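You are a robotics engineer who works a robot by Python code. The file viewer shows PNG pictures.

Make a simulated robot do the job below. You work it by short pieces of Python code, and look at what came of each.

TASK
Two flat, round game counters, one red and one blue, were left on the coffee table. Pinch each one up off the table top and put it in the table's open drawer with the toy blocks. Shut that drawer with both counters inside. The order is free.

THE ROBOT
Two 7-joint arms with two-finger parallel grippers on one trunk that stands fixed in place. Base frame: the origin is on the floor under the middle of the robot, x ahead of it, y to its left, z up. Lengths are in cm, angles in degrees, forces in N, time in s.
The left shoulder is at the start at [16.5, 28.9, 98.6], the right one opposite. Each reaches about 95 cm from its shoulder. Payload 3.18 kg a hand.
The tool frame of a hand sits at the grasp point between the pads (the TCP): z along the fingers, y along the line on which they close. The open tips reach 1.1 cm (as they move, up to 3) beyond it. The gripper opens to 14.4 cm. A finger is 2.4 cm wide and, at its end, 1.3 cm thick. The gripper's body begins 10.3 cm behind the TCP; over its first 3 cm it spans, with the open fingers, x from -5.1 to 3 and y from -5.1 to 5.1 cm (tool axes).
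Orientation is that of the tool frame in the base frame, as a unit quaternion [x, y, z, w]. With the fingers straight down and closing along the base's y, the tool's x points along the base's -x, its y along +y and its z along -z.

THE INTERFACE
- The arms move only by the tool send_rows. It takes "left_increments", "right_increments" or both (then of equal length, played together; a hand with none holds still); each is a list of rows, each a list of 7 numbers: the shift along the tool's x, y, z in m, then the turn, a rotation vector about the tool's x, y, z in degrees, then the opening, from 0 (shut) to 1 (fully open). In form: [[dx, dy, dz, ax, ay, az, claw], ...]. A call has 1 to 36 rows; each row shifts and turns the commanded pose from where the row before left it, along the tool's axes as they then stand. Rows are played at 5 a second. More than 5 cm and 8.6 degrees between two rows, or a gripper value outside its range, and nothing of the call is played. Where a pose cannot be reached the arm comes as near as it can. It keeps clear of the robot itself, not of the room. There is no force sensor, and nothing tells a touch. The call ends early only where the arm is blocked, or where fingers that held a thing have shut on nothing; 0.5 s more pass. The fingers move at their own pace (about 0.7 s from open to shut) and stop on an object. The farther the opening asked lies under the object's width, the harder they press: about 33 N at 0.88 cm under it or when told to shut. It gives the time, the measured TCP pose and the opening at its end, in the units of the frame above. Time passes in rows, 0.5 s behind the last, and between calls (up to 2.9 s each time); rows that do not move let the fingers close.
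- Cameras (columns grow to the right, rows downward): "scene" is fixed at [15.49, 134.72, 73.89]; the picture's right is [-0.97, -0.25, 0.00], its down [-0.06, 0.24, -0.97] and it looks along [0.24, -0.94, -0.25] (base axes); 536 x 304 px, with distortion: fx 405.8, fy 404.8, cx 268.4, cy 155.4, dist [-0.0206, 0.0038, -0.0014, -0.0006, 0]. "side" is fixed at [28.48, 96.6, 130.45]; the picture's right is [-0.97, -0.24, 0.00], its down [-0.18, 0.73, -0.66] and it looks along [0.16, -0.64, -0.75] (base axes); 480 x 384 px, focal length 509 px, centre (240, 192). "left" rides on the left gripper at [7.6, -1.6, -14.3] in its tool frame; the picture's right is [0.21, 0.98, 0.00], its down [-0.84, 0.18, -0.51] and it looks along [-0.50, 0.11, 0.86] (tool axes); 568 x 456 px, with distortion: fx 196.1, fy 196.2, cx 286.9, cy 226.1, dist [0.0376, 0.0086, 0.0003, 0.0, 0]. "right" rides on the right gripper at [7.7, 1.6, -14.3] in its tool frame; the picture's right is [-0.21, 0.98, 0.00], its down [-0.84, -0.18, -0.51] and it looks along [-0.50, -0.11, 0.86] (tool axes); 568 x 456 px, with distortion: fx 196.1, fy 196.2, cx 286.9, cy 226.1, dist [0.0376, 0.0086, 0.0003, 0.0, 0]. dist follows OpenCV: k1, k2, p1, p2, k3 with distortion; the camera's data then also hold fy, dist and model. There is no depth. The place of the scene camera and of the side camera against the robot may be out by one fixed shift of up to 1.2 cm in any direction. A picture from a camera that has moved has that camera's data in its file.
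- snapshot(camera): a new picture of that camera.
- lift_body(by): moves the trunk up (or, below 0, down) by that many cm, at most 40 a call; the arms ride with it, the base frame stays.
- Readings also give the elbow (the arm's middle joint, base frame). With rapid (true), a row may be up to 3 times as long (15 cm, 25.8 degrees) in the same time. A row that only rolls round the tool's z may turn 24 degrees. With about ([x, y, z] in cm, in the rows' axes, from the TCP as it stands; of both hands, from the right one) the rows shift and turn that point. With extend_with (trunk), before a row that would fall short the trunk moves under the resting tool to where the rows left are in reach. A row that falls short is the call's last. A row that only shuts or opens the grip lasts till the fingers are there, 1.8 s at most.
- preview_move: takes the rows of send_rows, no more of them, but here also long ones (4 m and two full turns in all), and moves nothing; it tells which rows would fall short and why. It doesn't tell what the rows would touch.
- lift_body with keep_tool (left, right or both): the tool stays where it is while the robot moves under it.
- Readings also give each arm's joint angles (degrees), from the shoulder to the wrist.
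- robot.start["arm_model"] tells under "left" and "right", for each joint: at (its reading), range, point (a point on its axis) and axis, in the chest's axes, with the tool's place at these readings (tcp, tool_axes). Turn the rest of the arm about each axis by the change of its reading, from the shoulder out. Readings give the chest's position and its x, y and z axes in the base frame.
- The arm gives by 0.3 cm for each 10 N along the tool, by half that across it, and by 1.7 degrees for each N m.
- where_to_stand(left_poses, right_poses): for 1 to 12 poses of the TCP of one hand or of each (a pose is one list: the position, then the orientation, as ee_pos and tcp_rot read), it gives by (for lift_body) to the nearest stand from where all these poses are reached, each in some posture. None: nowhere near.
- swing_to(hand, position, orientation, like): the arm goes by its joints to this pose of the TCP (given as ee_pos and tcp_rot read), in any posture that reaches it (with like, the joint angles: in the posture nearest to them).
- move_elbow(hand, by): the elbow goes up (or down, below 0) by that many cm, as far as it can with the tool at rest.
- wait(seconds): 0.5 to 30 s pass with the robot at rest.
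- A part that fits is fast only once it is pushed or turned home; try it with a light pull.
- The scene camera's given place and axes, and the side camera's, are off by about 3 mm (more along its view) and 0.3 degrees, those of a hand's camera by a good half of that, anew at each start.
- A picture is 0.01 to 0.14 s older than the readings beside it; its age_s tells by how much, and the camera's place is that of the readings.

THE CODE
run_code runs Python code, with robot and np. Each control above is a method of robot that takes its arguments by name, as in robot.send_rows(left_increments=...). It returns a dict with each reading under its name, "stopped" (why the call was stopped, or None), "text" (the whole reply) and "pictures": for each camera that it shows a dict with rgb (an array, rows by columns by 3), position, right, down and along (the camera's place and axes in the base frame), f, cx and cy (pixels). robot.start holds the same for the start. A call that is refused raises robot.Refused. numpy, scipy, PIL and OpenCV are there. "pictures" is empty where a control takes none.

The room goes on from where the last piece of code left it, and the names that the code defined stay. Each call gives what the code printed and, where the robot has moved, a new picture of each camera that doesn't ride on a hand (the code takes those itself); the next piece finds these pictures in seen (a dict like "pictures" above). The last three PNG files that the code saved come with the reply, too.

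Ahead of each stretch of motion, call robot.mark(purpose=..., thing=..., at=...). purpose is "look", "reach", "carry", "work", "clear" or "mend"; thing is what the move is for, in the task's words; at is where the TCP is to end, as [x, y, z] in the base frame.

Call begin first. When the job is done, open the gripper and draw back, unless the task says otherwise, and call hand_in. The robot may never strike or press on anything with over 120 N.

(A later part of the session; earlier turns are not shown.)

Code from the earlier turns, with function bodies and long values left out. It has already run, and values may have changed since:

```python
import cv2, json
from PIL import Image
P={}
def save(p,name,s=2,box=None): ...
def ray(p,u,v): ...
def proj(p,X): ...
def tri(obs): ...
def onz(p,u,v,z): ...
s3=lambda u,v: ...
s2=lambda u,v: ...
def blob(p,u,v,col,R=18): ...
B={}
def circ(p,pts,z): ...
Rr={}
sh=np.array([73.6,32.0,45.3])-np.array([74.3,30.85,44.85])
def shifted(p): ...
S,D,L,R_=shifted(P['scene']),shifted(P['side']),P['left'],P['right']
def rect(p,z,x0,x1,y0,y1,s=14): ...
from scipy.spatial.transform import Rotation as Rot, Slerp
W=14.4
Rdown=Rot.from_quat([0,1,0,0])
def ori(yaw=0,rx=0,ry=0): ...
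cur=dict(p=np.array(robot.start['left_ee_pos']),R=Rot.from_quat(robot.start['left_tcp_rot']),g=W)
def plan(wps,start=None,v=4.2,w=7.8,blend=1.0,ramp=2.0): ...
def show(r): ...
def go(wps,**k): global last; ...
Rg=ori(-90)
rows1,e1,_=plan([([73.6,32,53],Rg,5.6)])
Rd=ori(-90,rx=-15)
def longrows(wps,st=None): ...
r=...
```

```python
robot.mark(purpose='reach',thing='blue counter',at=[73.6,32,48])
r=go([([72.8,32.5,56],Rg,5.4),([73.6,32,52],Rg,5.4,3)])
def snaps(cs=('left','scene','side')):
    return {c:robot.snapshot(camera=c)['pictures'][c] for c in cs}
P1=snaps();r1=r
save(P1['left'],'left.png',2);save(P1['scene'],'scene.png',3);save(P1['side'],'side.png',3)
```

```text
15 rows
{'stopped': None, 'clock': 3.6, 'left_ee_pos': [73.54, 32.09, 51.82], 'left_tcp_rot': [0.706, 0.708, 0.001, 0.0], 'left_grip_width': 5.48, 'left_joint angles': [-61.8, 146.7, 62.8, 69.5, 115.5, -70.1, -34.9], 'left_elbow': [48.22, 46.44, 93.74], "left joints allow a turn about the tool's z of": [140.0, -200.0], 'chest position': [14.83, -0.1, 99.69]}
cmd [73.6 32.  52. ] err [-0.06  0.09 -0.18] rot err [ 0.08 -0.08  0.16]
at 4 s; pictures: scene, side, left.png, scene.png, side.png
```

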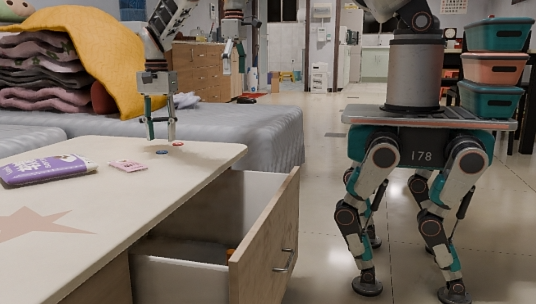

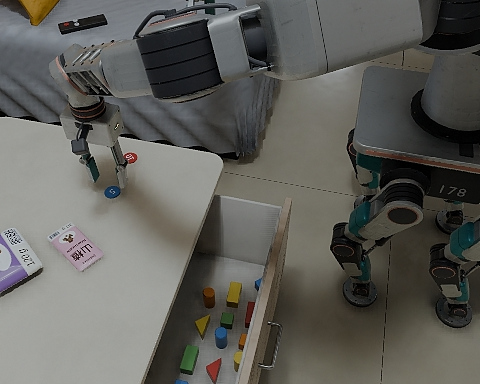

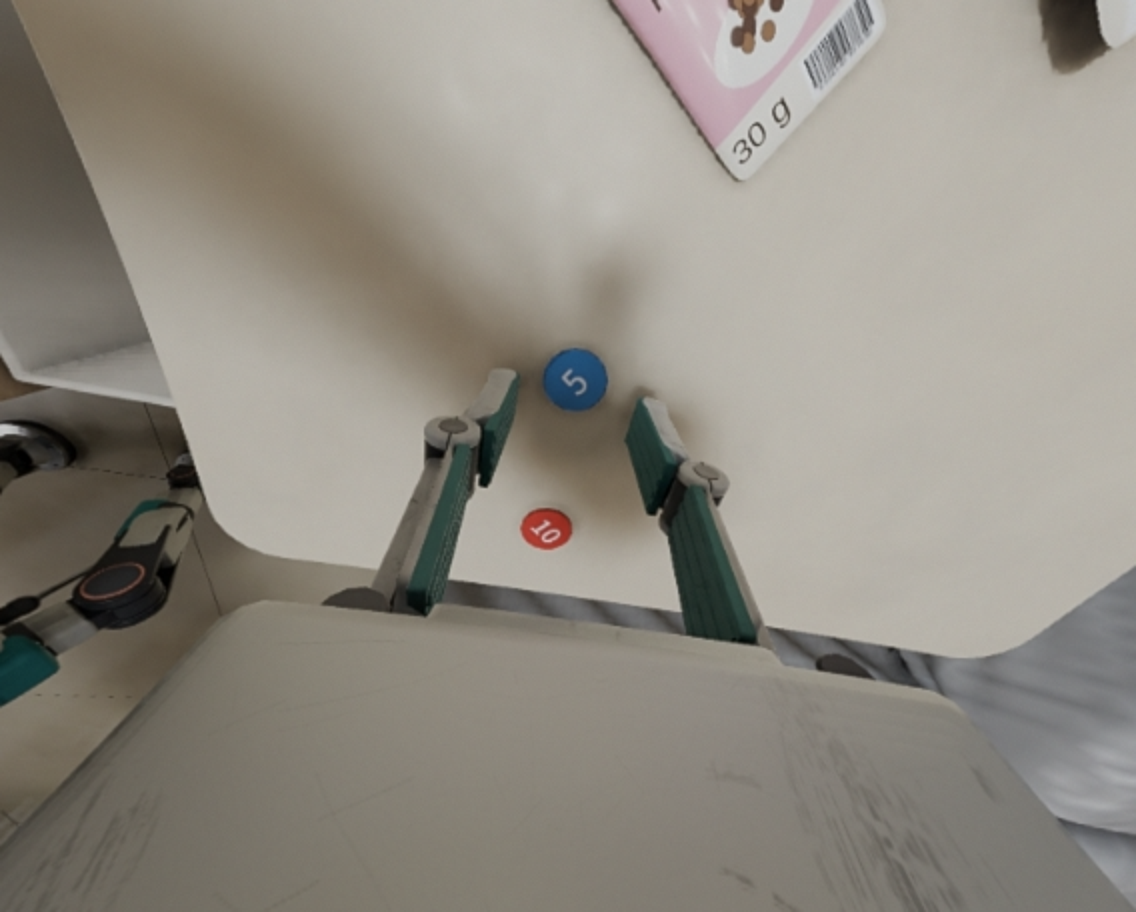

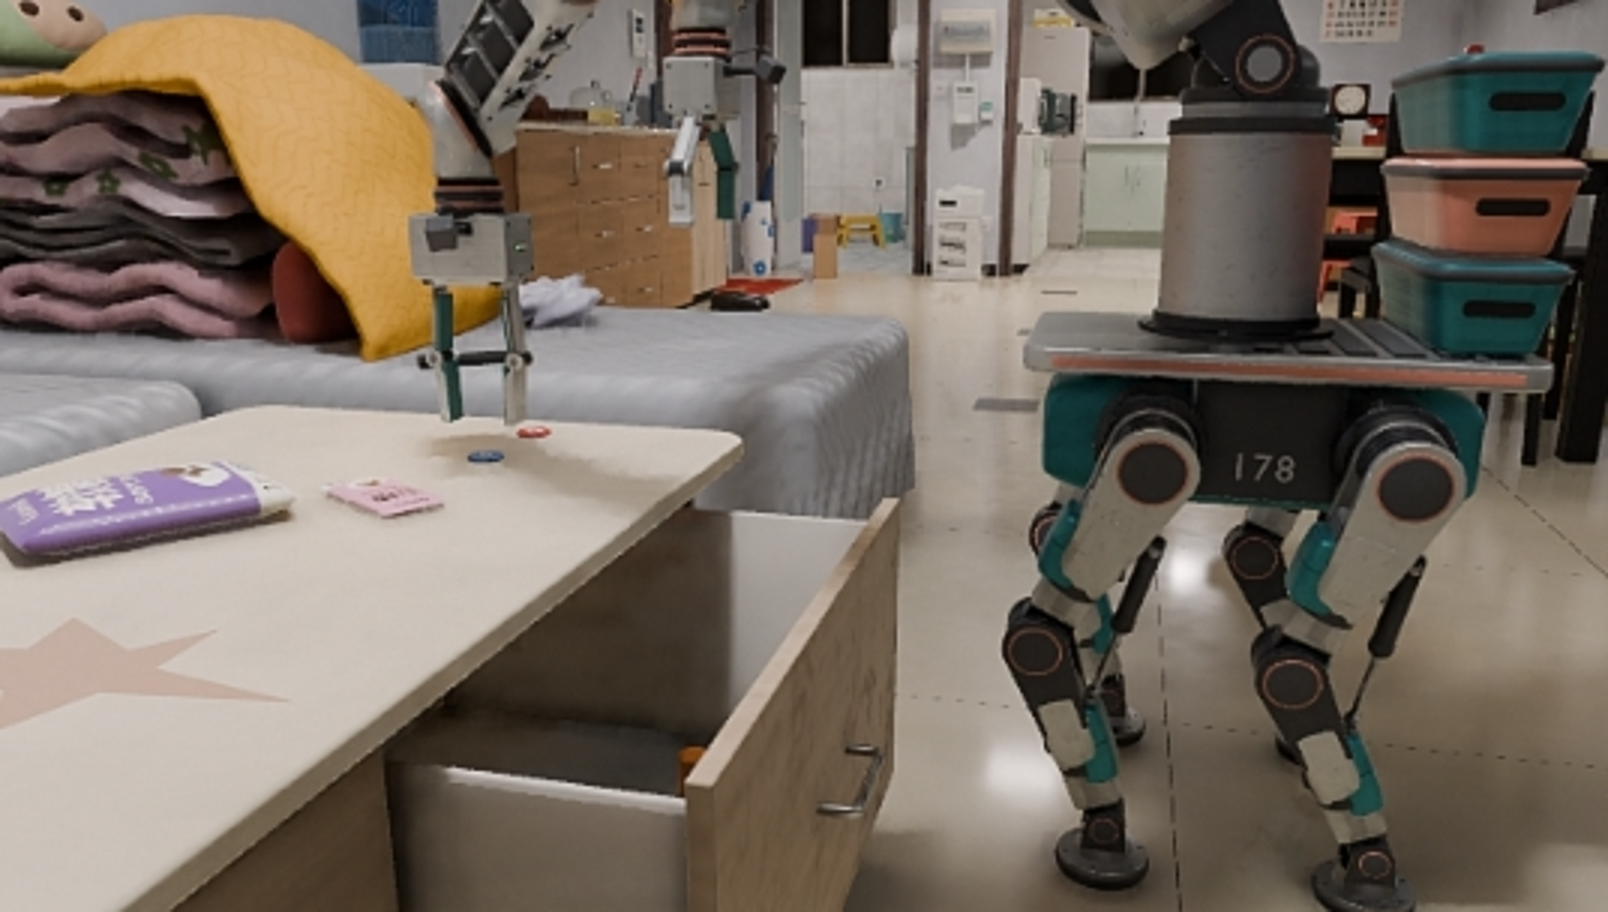

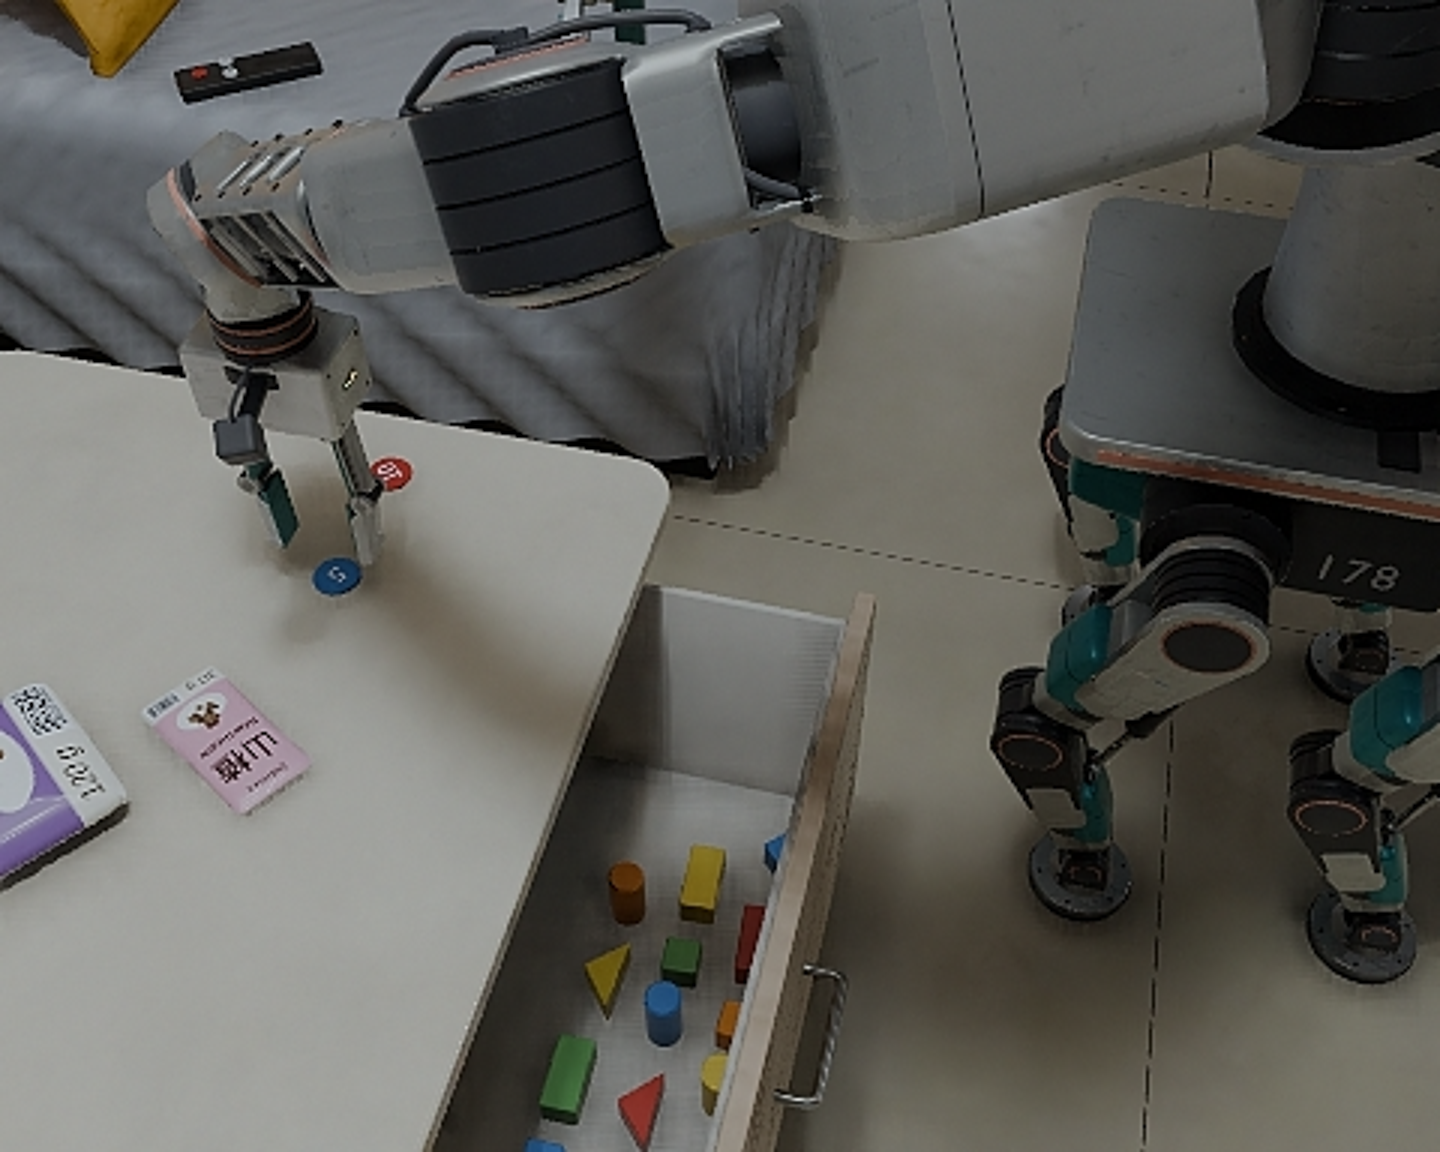

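```python
L1=P1['left']
b1=blob(L1,*s2(575,379),'b',26);rd1=blob(L1,*s2(546,528),'r',22)
for z in(44.9,45.1,45.3,45.5): print(z,'blue',circ(L1,b1[1],z),'red',circ(L1,rd1[1],z),'L0',circ(L,B['left'][1],z),'R0',circ(R_,B['right'][1],z))
print(tri([(L1,*b1[0][0]),(L,*B['left'][0][0])]),tri([(L1,*b1[0][0]),(L,*B['left'][0][0]),(R_,*B['right'][0][0])]))
def overlay(p,pts,box,s):
    im=np.array(Image.fromarray(p['rgb'].astype('uint8')).crop(box).resize(((box[2]-box[0])*s,(box[3]-box[1])*s),Image.BICUBIC))
    for u,v in proj(p,np.array(pts,float)):
        cv2.circle(im,(int(round((u-box[0]+.5)*s)),int(round((v-box[1]+.5)*s))),2,(255,255,0),-1)
    return im
def tips(r,reach):
    R=Rot.from_quat(r['left_tcp_rot']);w=r['left_grip_width']/2
    return [np.array(r['left_ee_pos'])+R.apply([a,b*w,reach]) for a in(-1.2,1.2) for b in(-1,1)]
rr=robot.snapshot(camera='left');print({k:v for k,v in rr.items() if k!='pictures'})
save(overlay(L1,tips(r1,3.0),(220,160,360,260),9),'a.png',1)
S1=dict(P1['scene']);S1['position']=S['position']
save(overlay(S1,tips(r1,3.0)+[[73.6,32,45.2]],(135,110,195,160),20),'b.png',1)
save(overlay(L,tips(robot.start,1.1),(160,170,410,260),6),'c.png',1)
```

```text
44.9 blue (array([73.63, 32.07]), np.float64(3.6), np.float64(0.015)) red (array([73.94, 20.84]), np.float64(3.63), np.float64(0.024)) L0 (array([73.83, 31.82]), np.float64(3.61), np.float64(0.034)) R0 (array([74.04, 32.5 ]), np.float64(3.57), np.float64(0.022))
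45.1 blue (array([73.61, 32.14]), np.float64(3.57), np.float64(0.015)) red (array([73.92, 21.02]), np.float64(3.59), np.float64(0.024)) L0 (array([73.63, 31.92]), np.float64(3.59), np.float64(0.034)) R0 (array([73.93, 32.33]), np.float64(3.55), np.float64(0.022))
45.3 blue (array([73.6 , 32.21]), np.float64(3.53), np.float64(0.015)) red (array([73.9 , 21.19]), np.float64(3.56), np.float64(0.024)) L0 (array([73.43, 32.02]), np.float64(3.57), np.float64(0.034)) R0 (array([73.82, 32.17]), np.float64(3.53), np.float64(0.022))
45.5 blue (array([73.58, 32.29]), np.float64(3.5), np.float64(0.014)) red (array([73.88, 21.37]), np.float64(3.53), np.float64(0.024)) L0 (array([73.24, 32.12]), np.float64(3.55), np.float64(0.033)) R0 (array([73.71, 32.  ]), np.float64(3.51), np.float64(0.022))
(array([73.58, 32.06, 45.09]), [0.14, 0.14]) (array([73.61, 32.12, 45.26]), [0.14, 0.2, 0.17])
{'stopped': None, 'text': 'taken', 'taken': ''}
at 4 s; pictures: a.png, b.png, c.png
```

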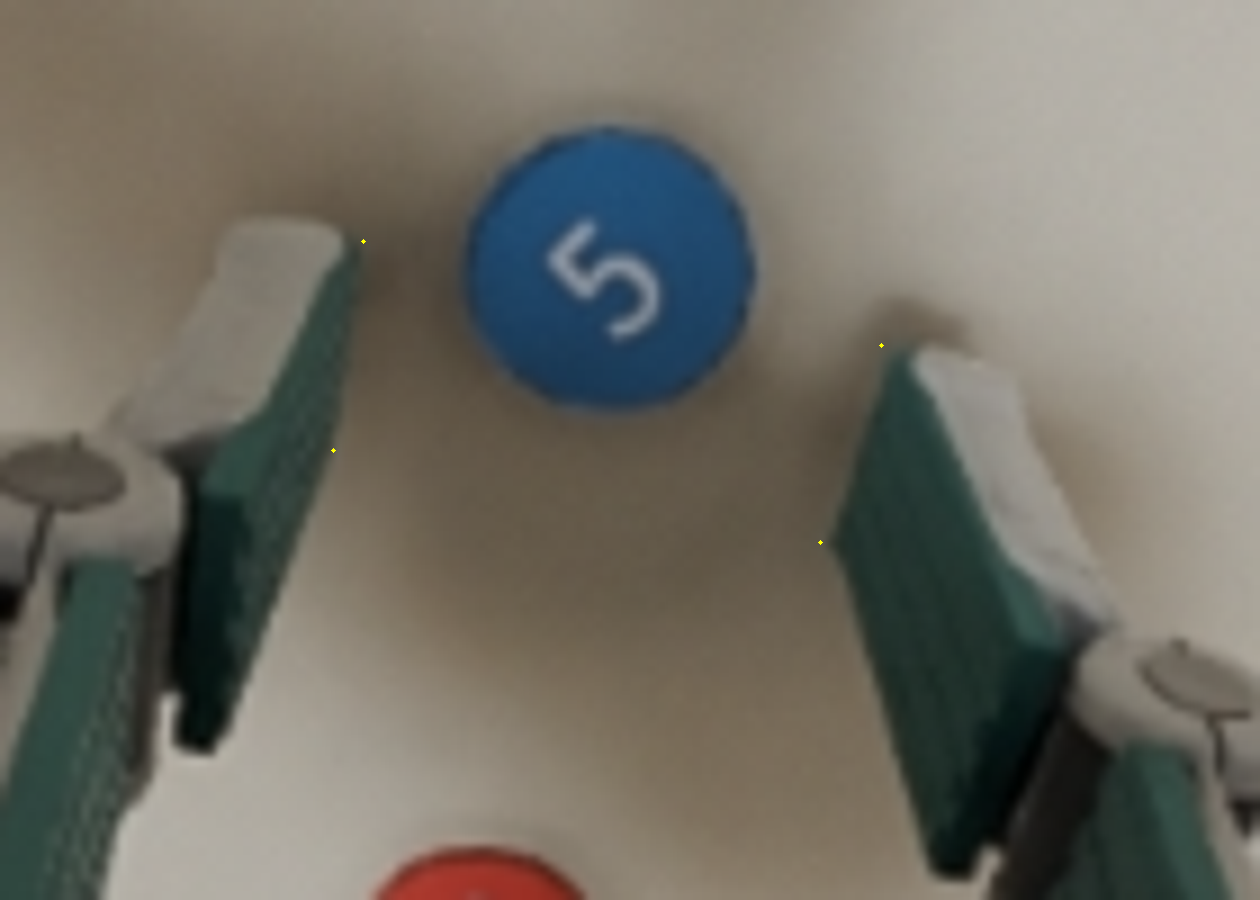

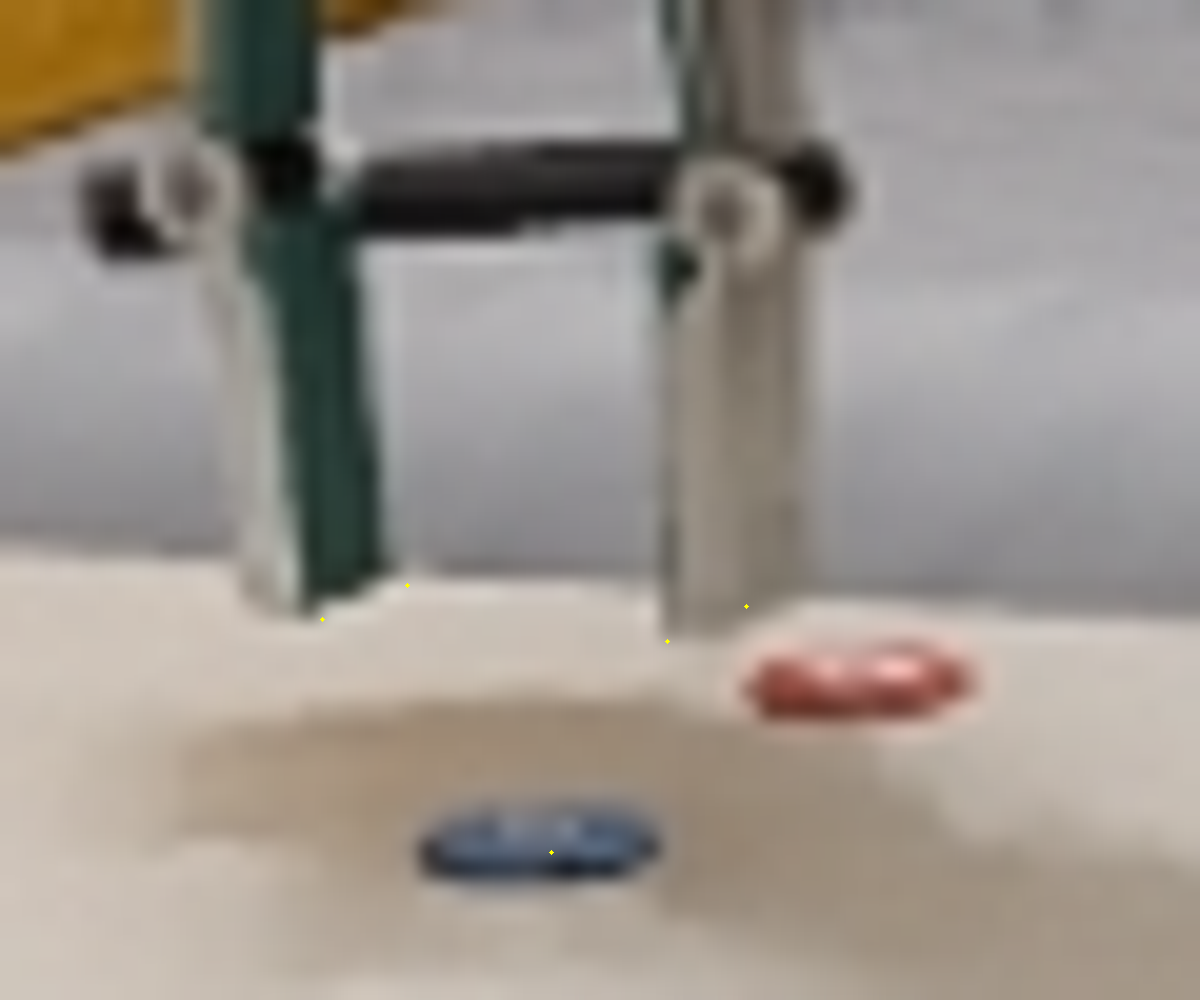

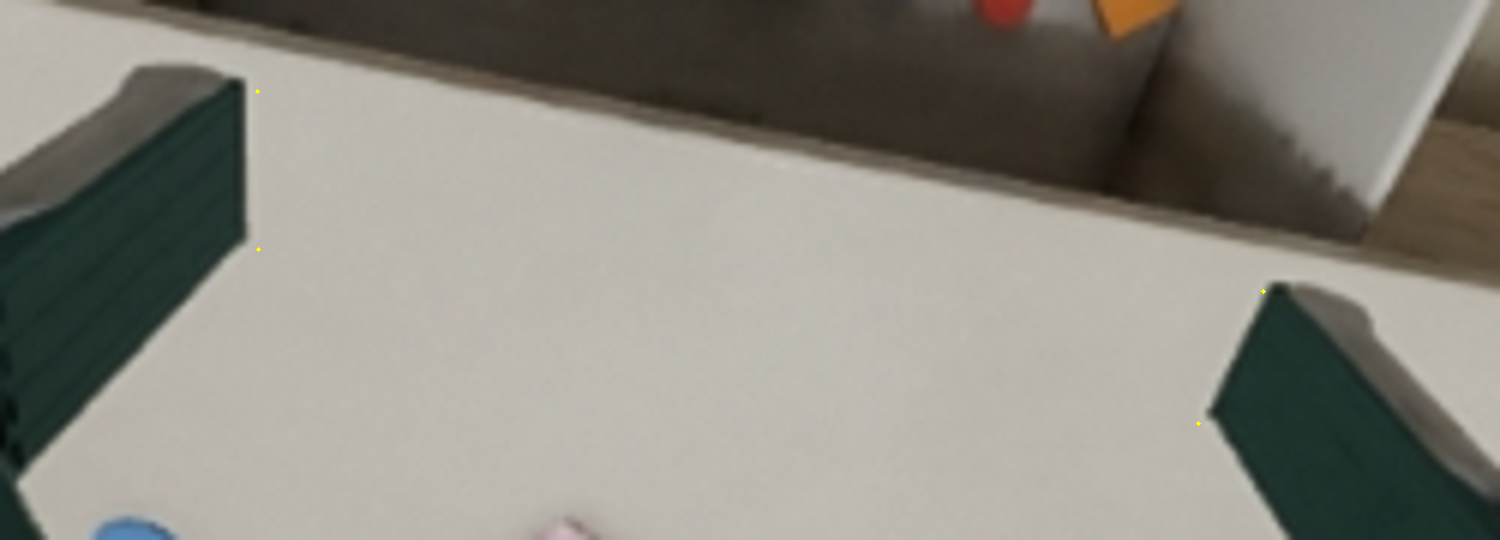

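```python
r=go([([73.63,32.02,48.2],Rg,4.8,1.3)])
P2=snaps();r2=r
L2=P2['left'];b2=blob(L2,*proj(L2,[73.6,32.1,45.2])[0],'b',24)
for z in(44.9,45.1,45.3,45.5): print(z,circ(L2,b2[1],z),circ(L1,b1[1],z))
save(overlay(L2,tips(r2,3.0),(220,160,360,260),9),'a.png',1)
S1=dict(P2['scene']);S1['position']=S['position']
save(overlay(S1,tips(r2,3.0)+[[73.6,32,45.2]],(135,120,195,165),20),'b.png',1)
```

```text
5 rows
{'stopped': None, 'clock': 4.8, 'left_ee_pos': [73.47, 32.12, 49.86], 'left_tcp_rot': [0.706, 0.708, 0.002, 0.0], 'left_grip_width': 4.94, 'left_joint angles': [-66.3, 146.8, 67.4, 67.2, 112.2, -71.1, -35.1], 'left_elbow': [47.7, 46.45, 91.55], 'left hand out of reach, approached as far as the arm can': 'row 3 (row 3: joint 1, 2 at its end (1 is at the shoulder); short by 0.5 cm and 0.0 degrees)', "left joints allow a turn about the tool's z of": [130.0, -200.0], 'chest position': [14.82, -0.1, 99.69]}
cmd [73.63 32.02 48.2 ] err [-0.16  0.1   1.66] rot err [ 0.16 -0.16  0.16]
44.9 (array([73.58, 32.13]), np.float64(3.57), np.float64(0.021)) (array([73.63, 32.07]), np.float64(3.6), np.float64(0.015))
45.1 (array([73.56, 32.21]), np.float64(3.53), np.float64(0.02)) (array([73.61, 32.14]), np.float64(3.57), np.float64(0.015))
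45.3 (array([73.54, 32.29]), np.float64(3.49), np.float64(0.02)) (array([73.6 , 32.21]), np.float64(3.53), np.float64(0.015))
45.5 (array([73.52, 32.37]), np.float64(3.46), np.float64(0.02)) (array([73.58, 32.29]), np.float64(3.5), np.float64(0.014))
at 5 s; pictures: scene, side, a.png, b.png
```

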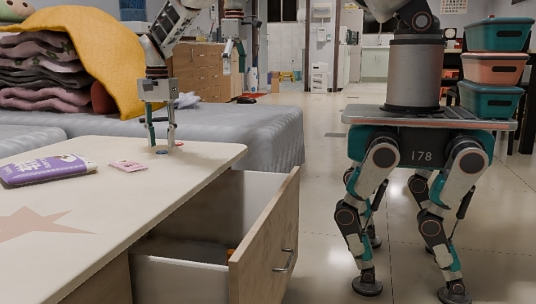

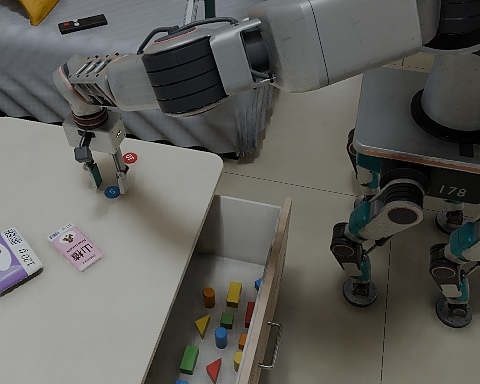

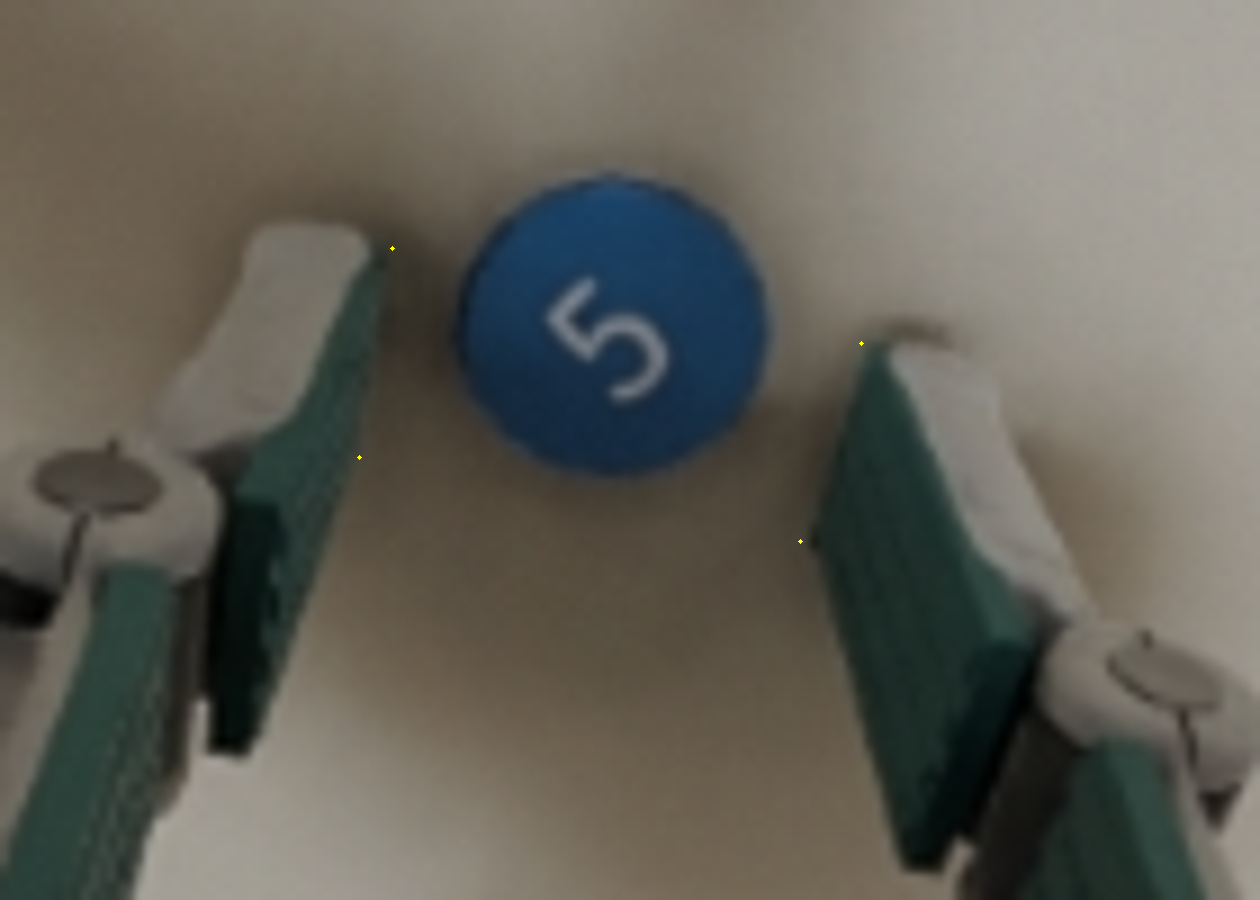

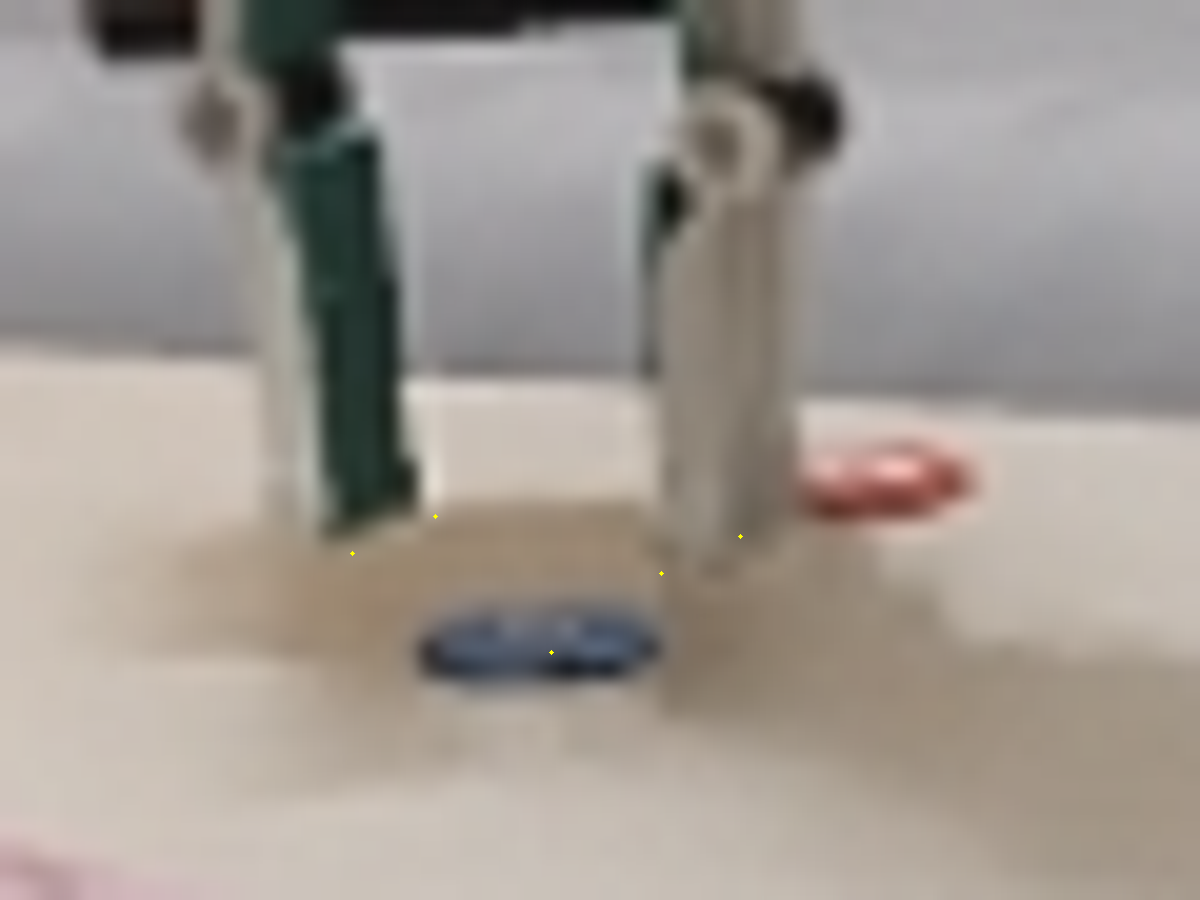

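```python
print(r2['text'])
def sync(r): cur.update(p=np.array(r['left_ee_pos']),R=Rot.from_quat(r['left_tcp_rot']))
sync(r2)
M=robot.start['arm_model']['left'];q0=np.array(M['at']);rng=np.array(M['range']);PT=np.array(M['point']);AX=np.array(M['axis']);AX/=np.linalg.norm(AX,axis=1)[:,None]
def fk(q,r):
    C=np.array(r['chest axes']).T;c=np.array(r['chest position'])
    R=np.eye(3);t=np.zeros(3);pts=[];axs=[]
    for i in range(7):
        pts.append(C@(R@PT[i]+t)+c);axs.append(C@R@AX[i])
        Ri=Rot.from_rotvec(AX[i]*np.radians(q[i]-q0[i])).as_matrix()
        t=R@(PT[i]-Ri@PT[i])+t;R=R@Ri
    return C@(R@np.array(M['tcp'])+t)+c,C@R@np.array(M['tool_axes']).T,np.array(pts),np.array(axs)
f=fk(r2['left_joint angles'],r2);print(f[0],f[1].round(2),f[2].round(1))
from scipy.optimize import least_squares
def iks(p,R,r,n=40,seed=0):
    g=np.random.default_rng(seed);out=[]
    def res(q):
        a,b,_,_=fk(q,r);return np.r_[a-p,20*Rot.from_matrix(b@R.as_matrix().T).as_rotvec()]
    for i in range(n):
        s=g.uniform(rng[:,0],rng[:,1]);s[5]=-abs(s[5])
        o=least_squares(res,s,bounds=(rng[:,0],rng[:,1]),max_nfev=40)
        if o.cost<1e-3 and o.x[5]<0: out.append(o.x)
    return sorted(out,key=lambda q:q[0])
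for name,p,R in[('blue',[73.6,32.1,48],Rg),('drawer',[44.6,27,17],Rd)]:
    print(name)
    for q in iks(np.array(p),R,r2): 
        f=fk(q,r2);print(q.round(),'elbow',f[2][3].round(),'wrist',f[2][5].round(),'ax6',(-f[3][5]).round(2))
print(robot.preview_move(left_increments=longrows([([73.6,32.1,48],Rg)]))['text'])
print(robot.where_to_stand(left_poses=[[73.6,32.1,48,*Rg.as_quat()],[44.6,27,17,*Rd.as_quat()],[73.9,21,48,*Rg.as_quat()]]))
```

```text
clock: 4.8
left_ee_pos: [73.47, 32.12, 49.86]
left_tcp_rot: [0.706, 0.708, 0.002, 0.0]
left_grip_width: 4.94
left_joint angles: [-66.3, 146.8, 67.4, 67.2, 112.2, -71.1, -35.1]
left_elbow: [47.7, 46.45, 91.55]
left hand out of reach, approached as far as the arm can: row 3 (row 3: joint 1, 2 at its end (1 is at the shoulder); short by 0.5 cm and 0.0 degrees)
right_ee_pos: [61.5, 0.45, 67.26]
right_tcp_rot: [0.0, 1.0, 0.001, 0.001]
right_grip_width: 14.4
right_joint angles: [129.0, 8.3, -105.4, 89.7, -111.7, 89.7, -126.2]
right_elbow: [53.13, -31.24, 100.78]
left joints allow a turn about the tool's z of: [130.0, -200.0]
trunk travel left (down, up): [-7.7, 29.3]
chest position: [14.82, -0.1, 99.69]
chest axes: [[0.8263, 0.0, -0.5632], [0.0, 1.0, 0.0], [0.5632, 0.0, 0.8263]]
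[73.53820241 32.03403988 49.94359456] [[-0.  1.  0.]
 [ 1.  0.  0.]
 [ 0.  0. -1.]] [[16.5 21.5 98.6]
 [16.5 28.8 98.6]
 [25.5 34.7 96.9]
 [47.7 46.3 91.5]
 [57.2 43.4 86.3]
 [73.5 32.  75. ]
 [73.5 32.  69.5]]
blue
[  70.   10.  -11.   64.   56. -122.  -43.] elbow [40. 34. 71.] wrist [74. 32. 73.] ax6 [ 0.64  0.59 -0.5 ]
[  73.   18.  -26.   64.   69. -117.  -37.] elbow [41. 39. 73.] wrist [74. 32. 73.] ax6 [ 0.69  0.52 -0.5 ]
[  76.   23.  -37.   64.   76. -111.  -35.] elbow [41. 41. 75.] wrist [74. 32. 73.] ax6 [ 0.71  0.49 -0.5 ]
[ 89.  32. -67.  64.  91. -95. -32.] elbow [44. 46. 81.] wrist [74. 32. 73.] ax6 [ 0.73  0.46 -0.5 ]
[103.  34. -94.  64. 103. -80. -34.] elbow [46. 46. 86.] wrist [74. 32. 73.] ax6 [ 0.72  0.49 -0.5 ]
[ 118.  -23.  126.   64.  -86.  -62. -113.] elbow [51. 17. 93.] wrist [74. 32. 73.] ax6 [-0.33  0.8  -0.5 ]
drawer
[ 34.  15. -20.  59.  53. -62. -74.] elbow [19. 37. 63.] wrist [45. 33. 41.] ax6 [ 0.24  0.67 -0.7 ]
[ 37.  21. -34.  59.  59. -57. -68.] elbow [21. 40. 64.] wrist [45. 33. 41.] ax6 [ 0.32  0.65 -0.69]
[ 54.  32. -77.  59.  74. -37. -55.] elbow [28. 45. 68.] wrist [45. 33. 41.] ax6 [ 0.49  0.56 -0.67]
[  76.  -19.  125.   59.  -35.  -53. -157.] elbow [39. 19. 71.] wrist [45. 33. 41.] ax6 [-0.8   0.2  -0.57]
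[  77.   28. -127.   59.   93.  -12.  -48.] elbow [38. 43. 73.] wrist [45. 33. 41.] ax6 [ 0.58  0.5  -0.65]
left hand would fall short: row 1 (row 1: joint 1, 2 at its end (1 is at the shoulder); short by 1.6 cm and 0.0 degrees; another posture of the arm reaches the last pose; with extend_with the robot looks for a place from which the rows are in reach)
{'stopped': None, 'text': 'by: 0.0', 'by': 0.0, 'pictures': {}}
at 5 s; pictures: scene, side
```

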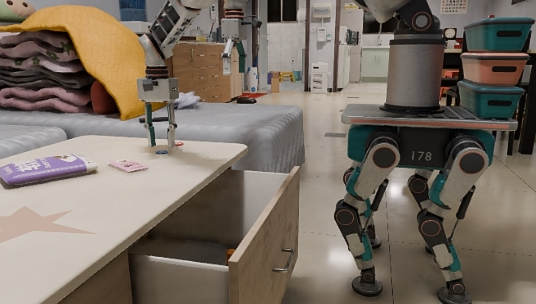

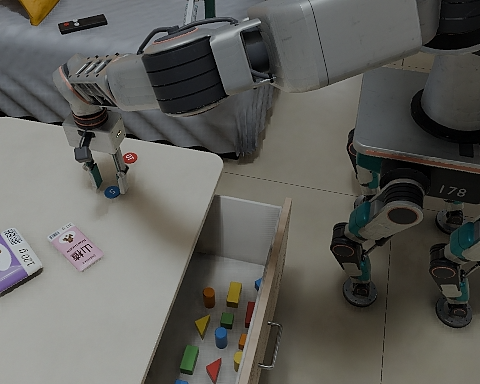

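```python
robot.mark(purpose='reach',thing='blue counter',at=[73.6,32.1,48])
r=robot.lift_body(by=-3,keep_tool='both');print(r['text']);sync(r);r3=r
rows,e,_=plan([([73.58,32.12,48.0],Rg,4.8,1.0)])
print(np.round(rows,4));print(robot.preview_move(left_increments=rows)['text'])
```

```text
clock: 6.2
left_ee_pos: [73.44, 32.11, 49.85]
left_tcp_rot: [0.706, 0.708, 0.002, 0.0]
left_grip_width: 4.94
left_joint angles: [-56.5, 142.3, 68.1, 76.4, 110.9, -74.2, -29.4]
left_elbow: [48.48, 48.83, 90.52]
right_ee_pos: [61.5, 0.45, 67.25]
right_tcp_rot: [0.0, 1.0, 0.001, 0.001]
right_grip_width: 14.36
right_joint angles: [137.8, 9.6, -102.6, 94.1, -112.0, 93.4, -124.7]
right_elbow: [54.62, -31.67, 98.8]
trunk travel left (down, up): [-4.7, 32.3]
chest position: [16.68, -0.08, 96.59]
chest axes: [[0.7558, 0.0, -0.6548], [0.0, 1.0, 0.0], [0.6548, 0.0, 0.7558]]
[[ 0.000e+00  2.000e-04  2.300e-03  2.010e-02 -2.010e-02  2.010e-02
   3.333e-01]
 [ 0.000e+00  5.000e-04  7.000e-03  6.100e-02 -6.100e-02  6.100e-02
   3.333e-01]
 [ 0.000e+00  5.000e-04  7.000e-03  6.100e-02 -6.100e-02  6.100e-02
   3.333e-01]
 [ 0.000e+00  2.000e-04  2.300e-03  2.010e-02 -2.010e-02  2.010e-02
   3.333e-01]]
every row is in reach
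at 6 s; pictures: scene, side
```

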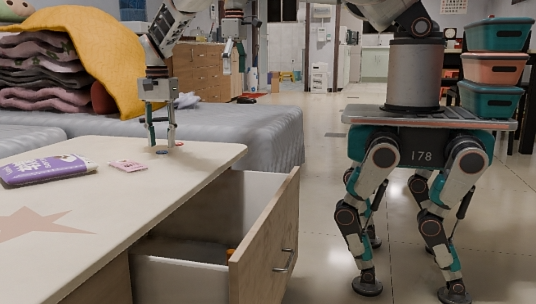

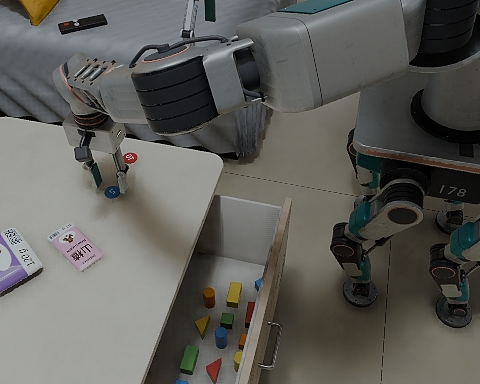

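```python
def go(wps,**k):
    global last
    rows,end,_=plan(wps,**k)
    assert len(rows)<=36,len(rows)
    t=robot.preview_move(left_increments=rows)['text']
    assert t.startswith('every row'),t
    last=robot.send_rows(left_increments=rows);cur.update(end);print(len(rows),'rows');show(last);return last
r=go([([73.58,32.12,48.0],Rg,4.8,1.0)])
def closeups(r,c,col):
    Q=snaps();Lx=Q['left']
    save(overlay(Lx,tips(r,3.0),(220,160,360,260),9),'a.png',1)
    S1=dict(Q['scene']);S1['position']=S['position']
    u,v=proj(S1,r['left_ee_pos'])[0].astype(int)
    save(overlay(S1,tips(r,3.0)+[c],(u-30,v-20,u+30,v+25),20),'b.png',1)
    return Q
P4=closeups(r,[73.6,32,45.2],'b')
```

```text
4 rows
{'stopped': None, 'clock': 7.2, 'left_ee_pos': [73.79, 32.1, 48.21], 'left_tcp_rot': [0.706, 0.708, 0.002, 0.0], 'left_grip_width': 4.72, 'left_joint angles': [-58.3, 143.5, 67.9, 73.9, 110.3, -72.5, -30.9], 'left_elbow': [48.84, 48.12, 89.26], "left joints allow a turn about the tool's z of": [140.0, -200.0], 'chest position': [16.63, -0.09, 96.62]}
cmd [73.58 32.12 48.  ] err [ 0.21 -0.02  0.21] rot err [ 0.16 -0.16  0.16]
at 7 s; pictures: scene, side, a.png, b.png
```

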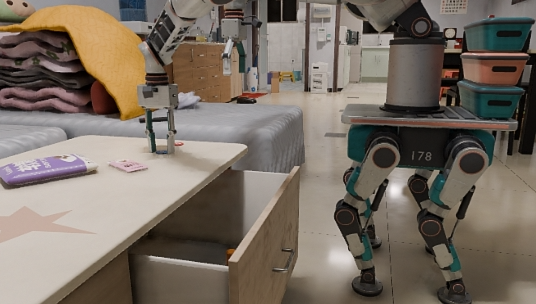

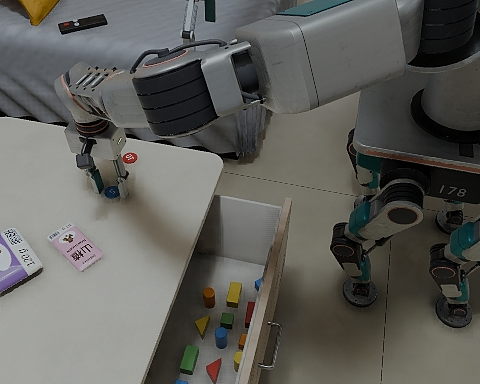

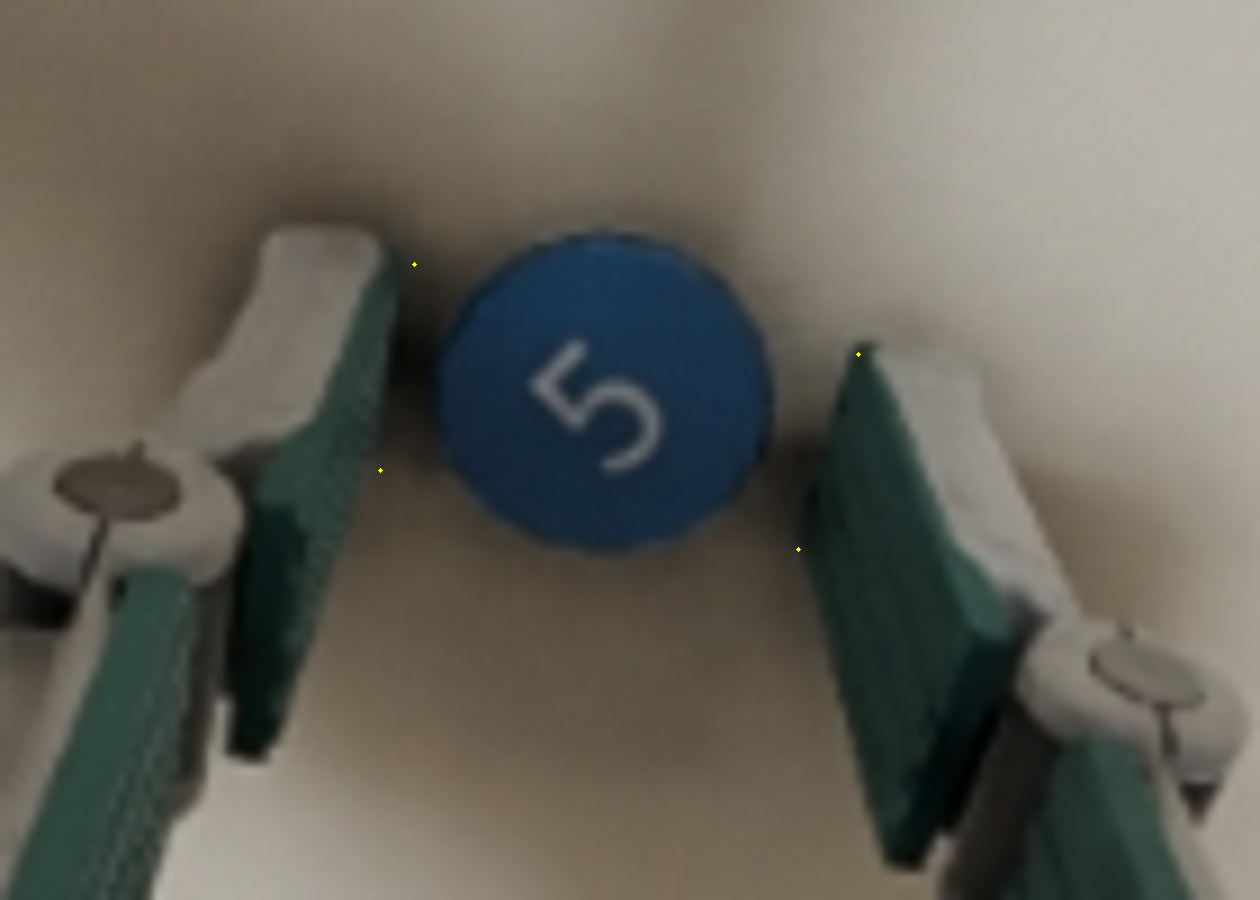

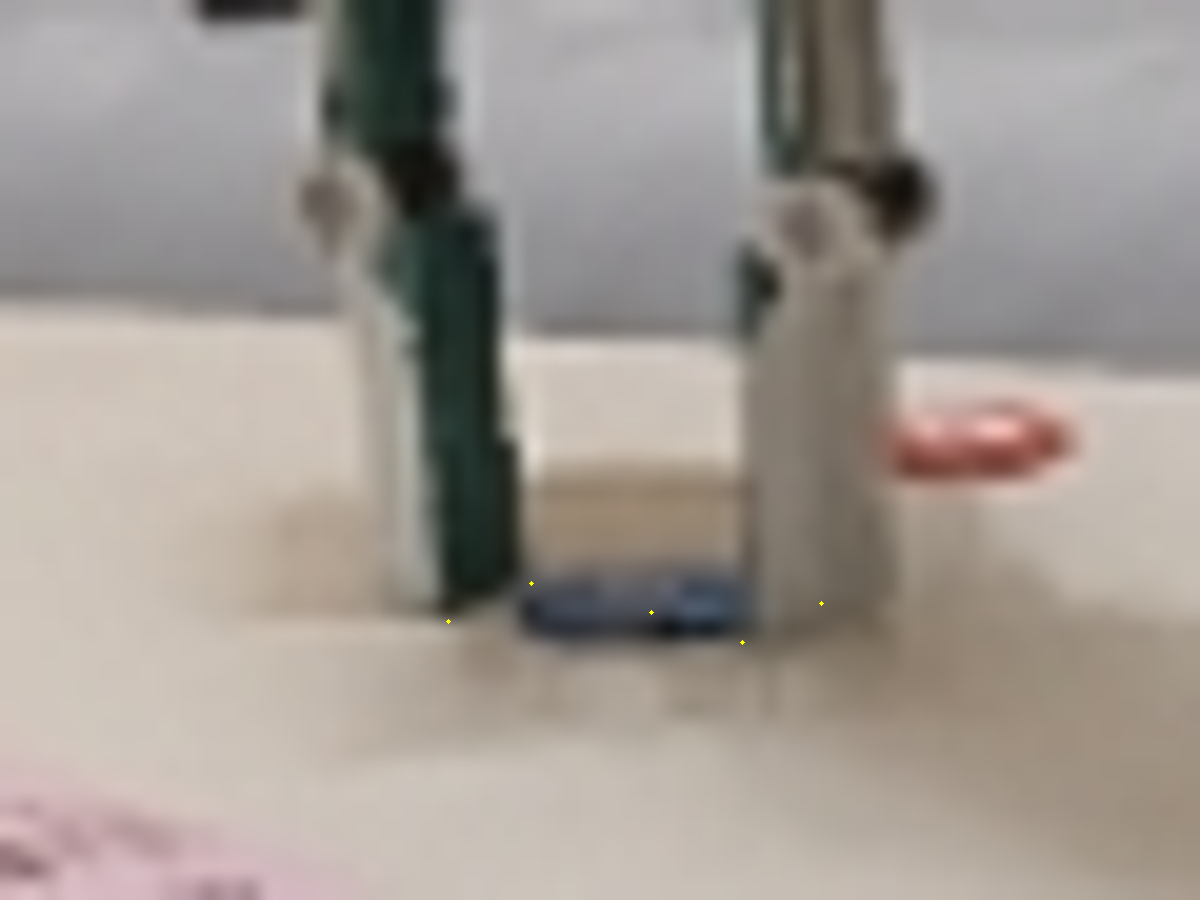

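```python
def campose(p): return np.array(p['position']),np.array([p['right'],p['down'],p['along']]).T
o,C=campose(L);R0=Rot.from_quat(robot.start['left_tcp_rot']).as_matrix()
Ct=R0.T@C;ot=R0.T@(o-np.array(robot.start['left_ee_pos']));print(ot)
def tcp_from(p):
    o,C=campose(p);R=C@np.linalg.inv(Ct);return (o-R@ot).round(2),(Rot.from_matrix(R)*cur['R'].inv()).as_rotvec(degrees=True).round(2)
Ln=robot.snapshot(camera='left')['pictures']['left']
for p,rr in((L1,r1),(L2,r2),(P4['left'],r),(Ln,r)): print(tcp_from(p),rr['left_ee_pos'],p['position'])
b4=blob(Ln,*proj(Ln,[73.6,32.1,45.2])[0],'b',22)
for z in(44.9,45.1,45.3,45.5): print(z,circ(Ln,b4[1],z),circ(L1,b1[1],z))
ims=[robot.snapshot(camera='scene')['pictures']['scene']['rgb'].astype(float) for i in range(6)]
save(np.mean(ims,0),'b.png',28,(142,138,184,164))
ims=[robot.snapshot(camera='right')['pictures']['right']['rgb'].astype(float) for i in range(3)]
save(np.mean(ims,0),'a.png',14,(425,155,515,225))
```

```text
[  7.68148461  -1.68       -14.26539148]
(array([73.63, 31.96, 51.92]), array([ 0.11,  0.07, -0.  ])) [73.54, 32.09, 51.82] [71.97 39.61 66.2 ]
(array([73.54, 31.98, 49.87]), array([0.1 , 0.03, 0.06])) [73.47, 32.12, 49.86] [71.86 39.63 64.15]
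(array([73.72, 32.11, 48.29]), array([ 0.11, -0.1 ,  0.09])) [73.79, 32.1, 48.21] [72.   39.76 62.57]
(array([73.72, 32.11, 48.29]), array([ 0.11, -0.1 ,  0.09])) [73.79, 32.1, 48.21] [72.   39.76 62.57]
44.9 (array([73.68, 32.1 ]), np.float64(3.67), np.float64(0.023)) (array([73.63, 32.07]), np.float64(3.6), np.float64(0.015))
45.1 (array([73.66, 32.18]), np.float64(3.63), np.float64(0.022)) (array([73.61, 32.14]), np.float64(3.57), np.float64(0.015))
45.3 (array([73.64, 32.27]), np.float64(3.59), np.float64(0.022)) (array([73.6 , 32.21]), np.float64(3.53), np.float64(0.015))
45.5 (array([73.62, 32.36]), np.float64(3.55), np.float64(0.022)) (array([73.58, 32.29]), np.float64(3.5), np.float64(0.014))
at 7 s; pictures: b.png, a.png
```

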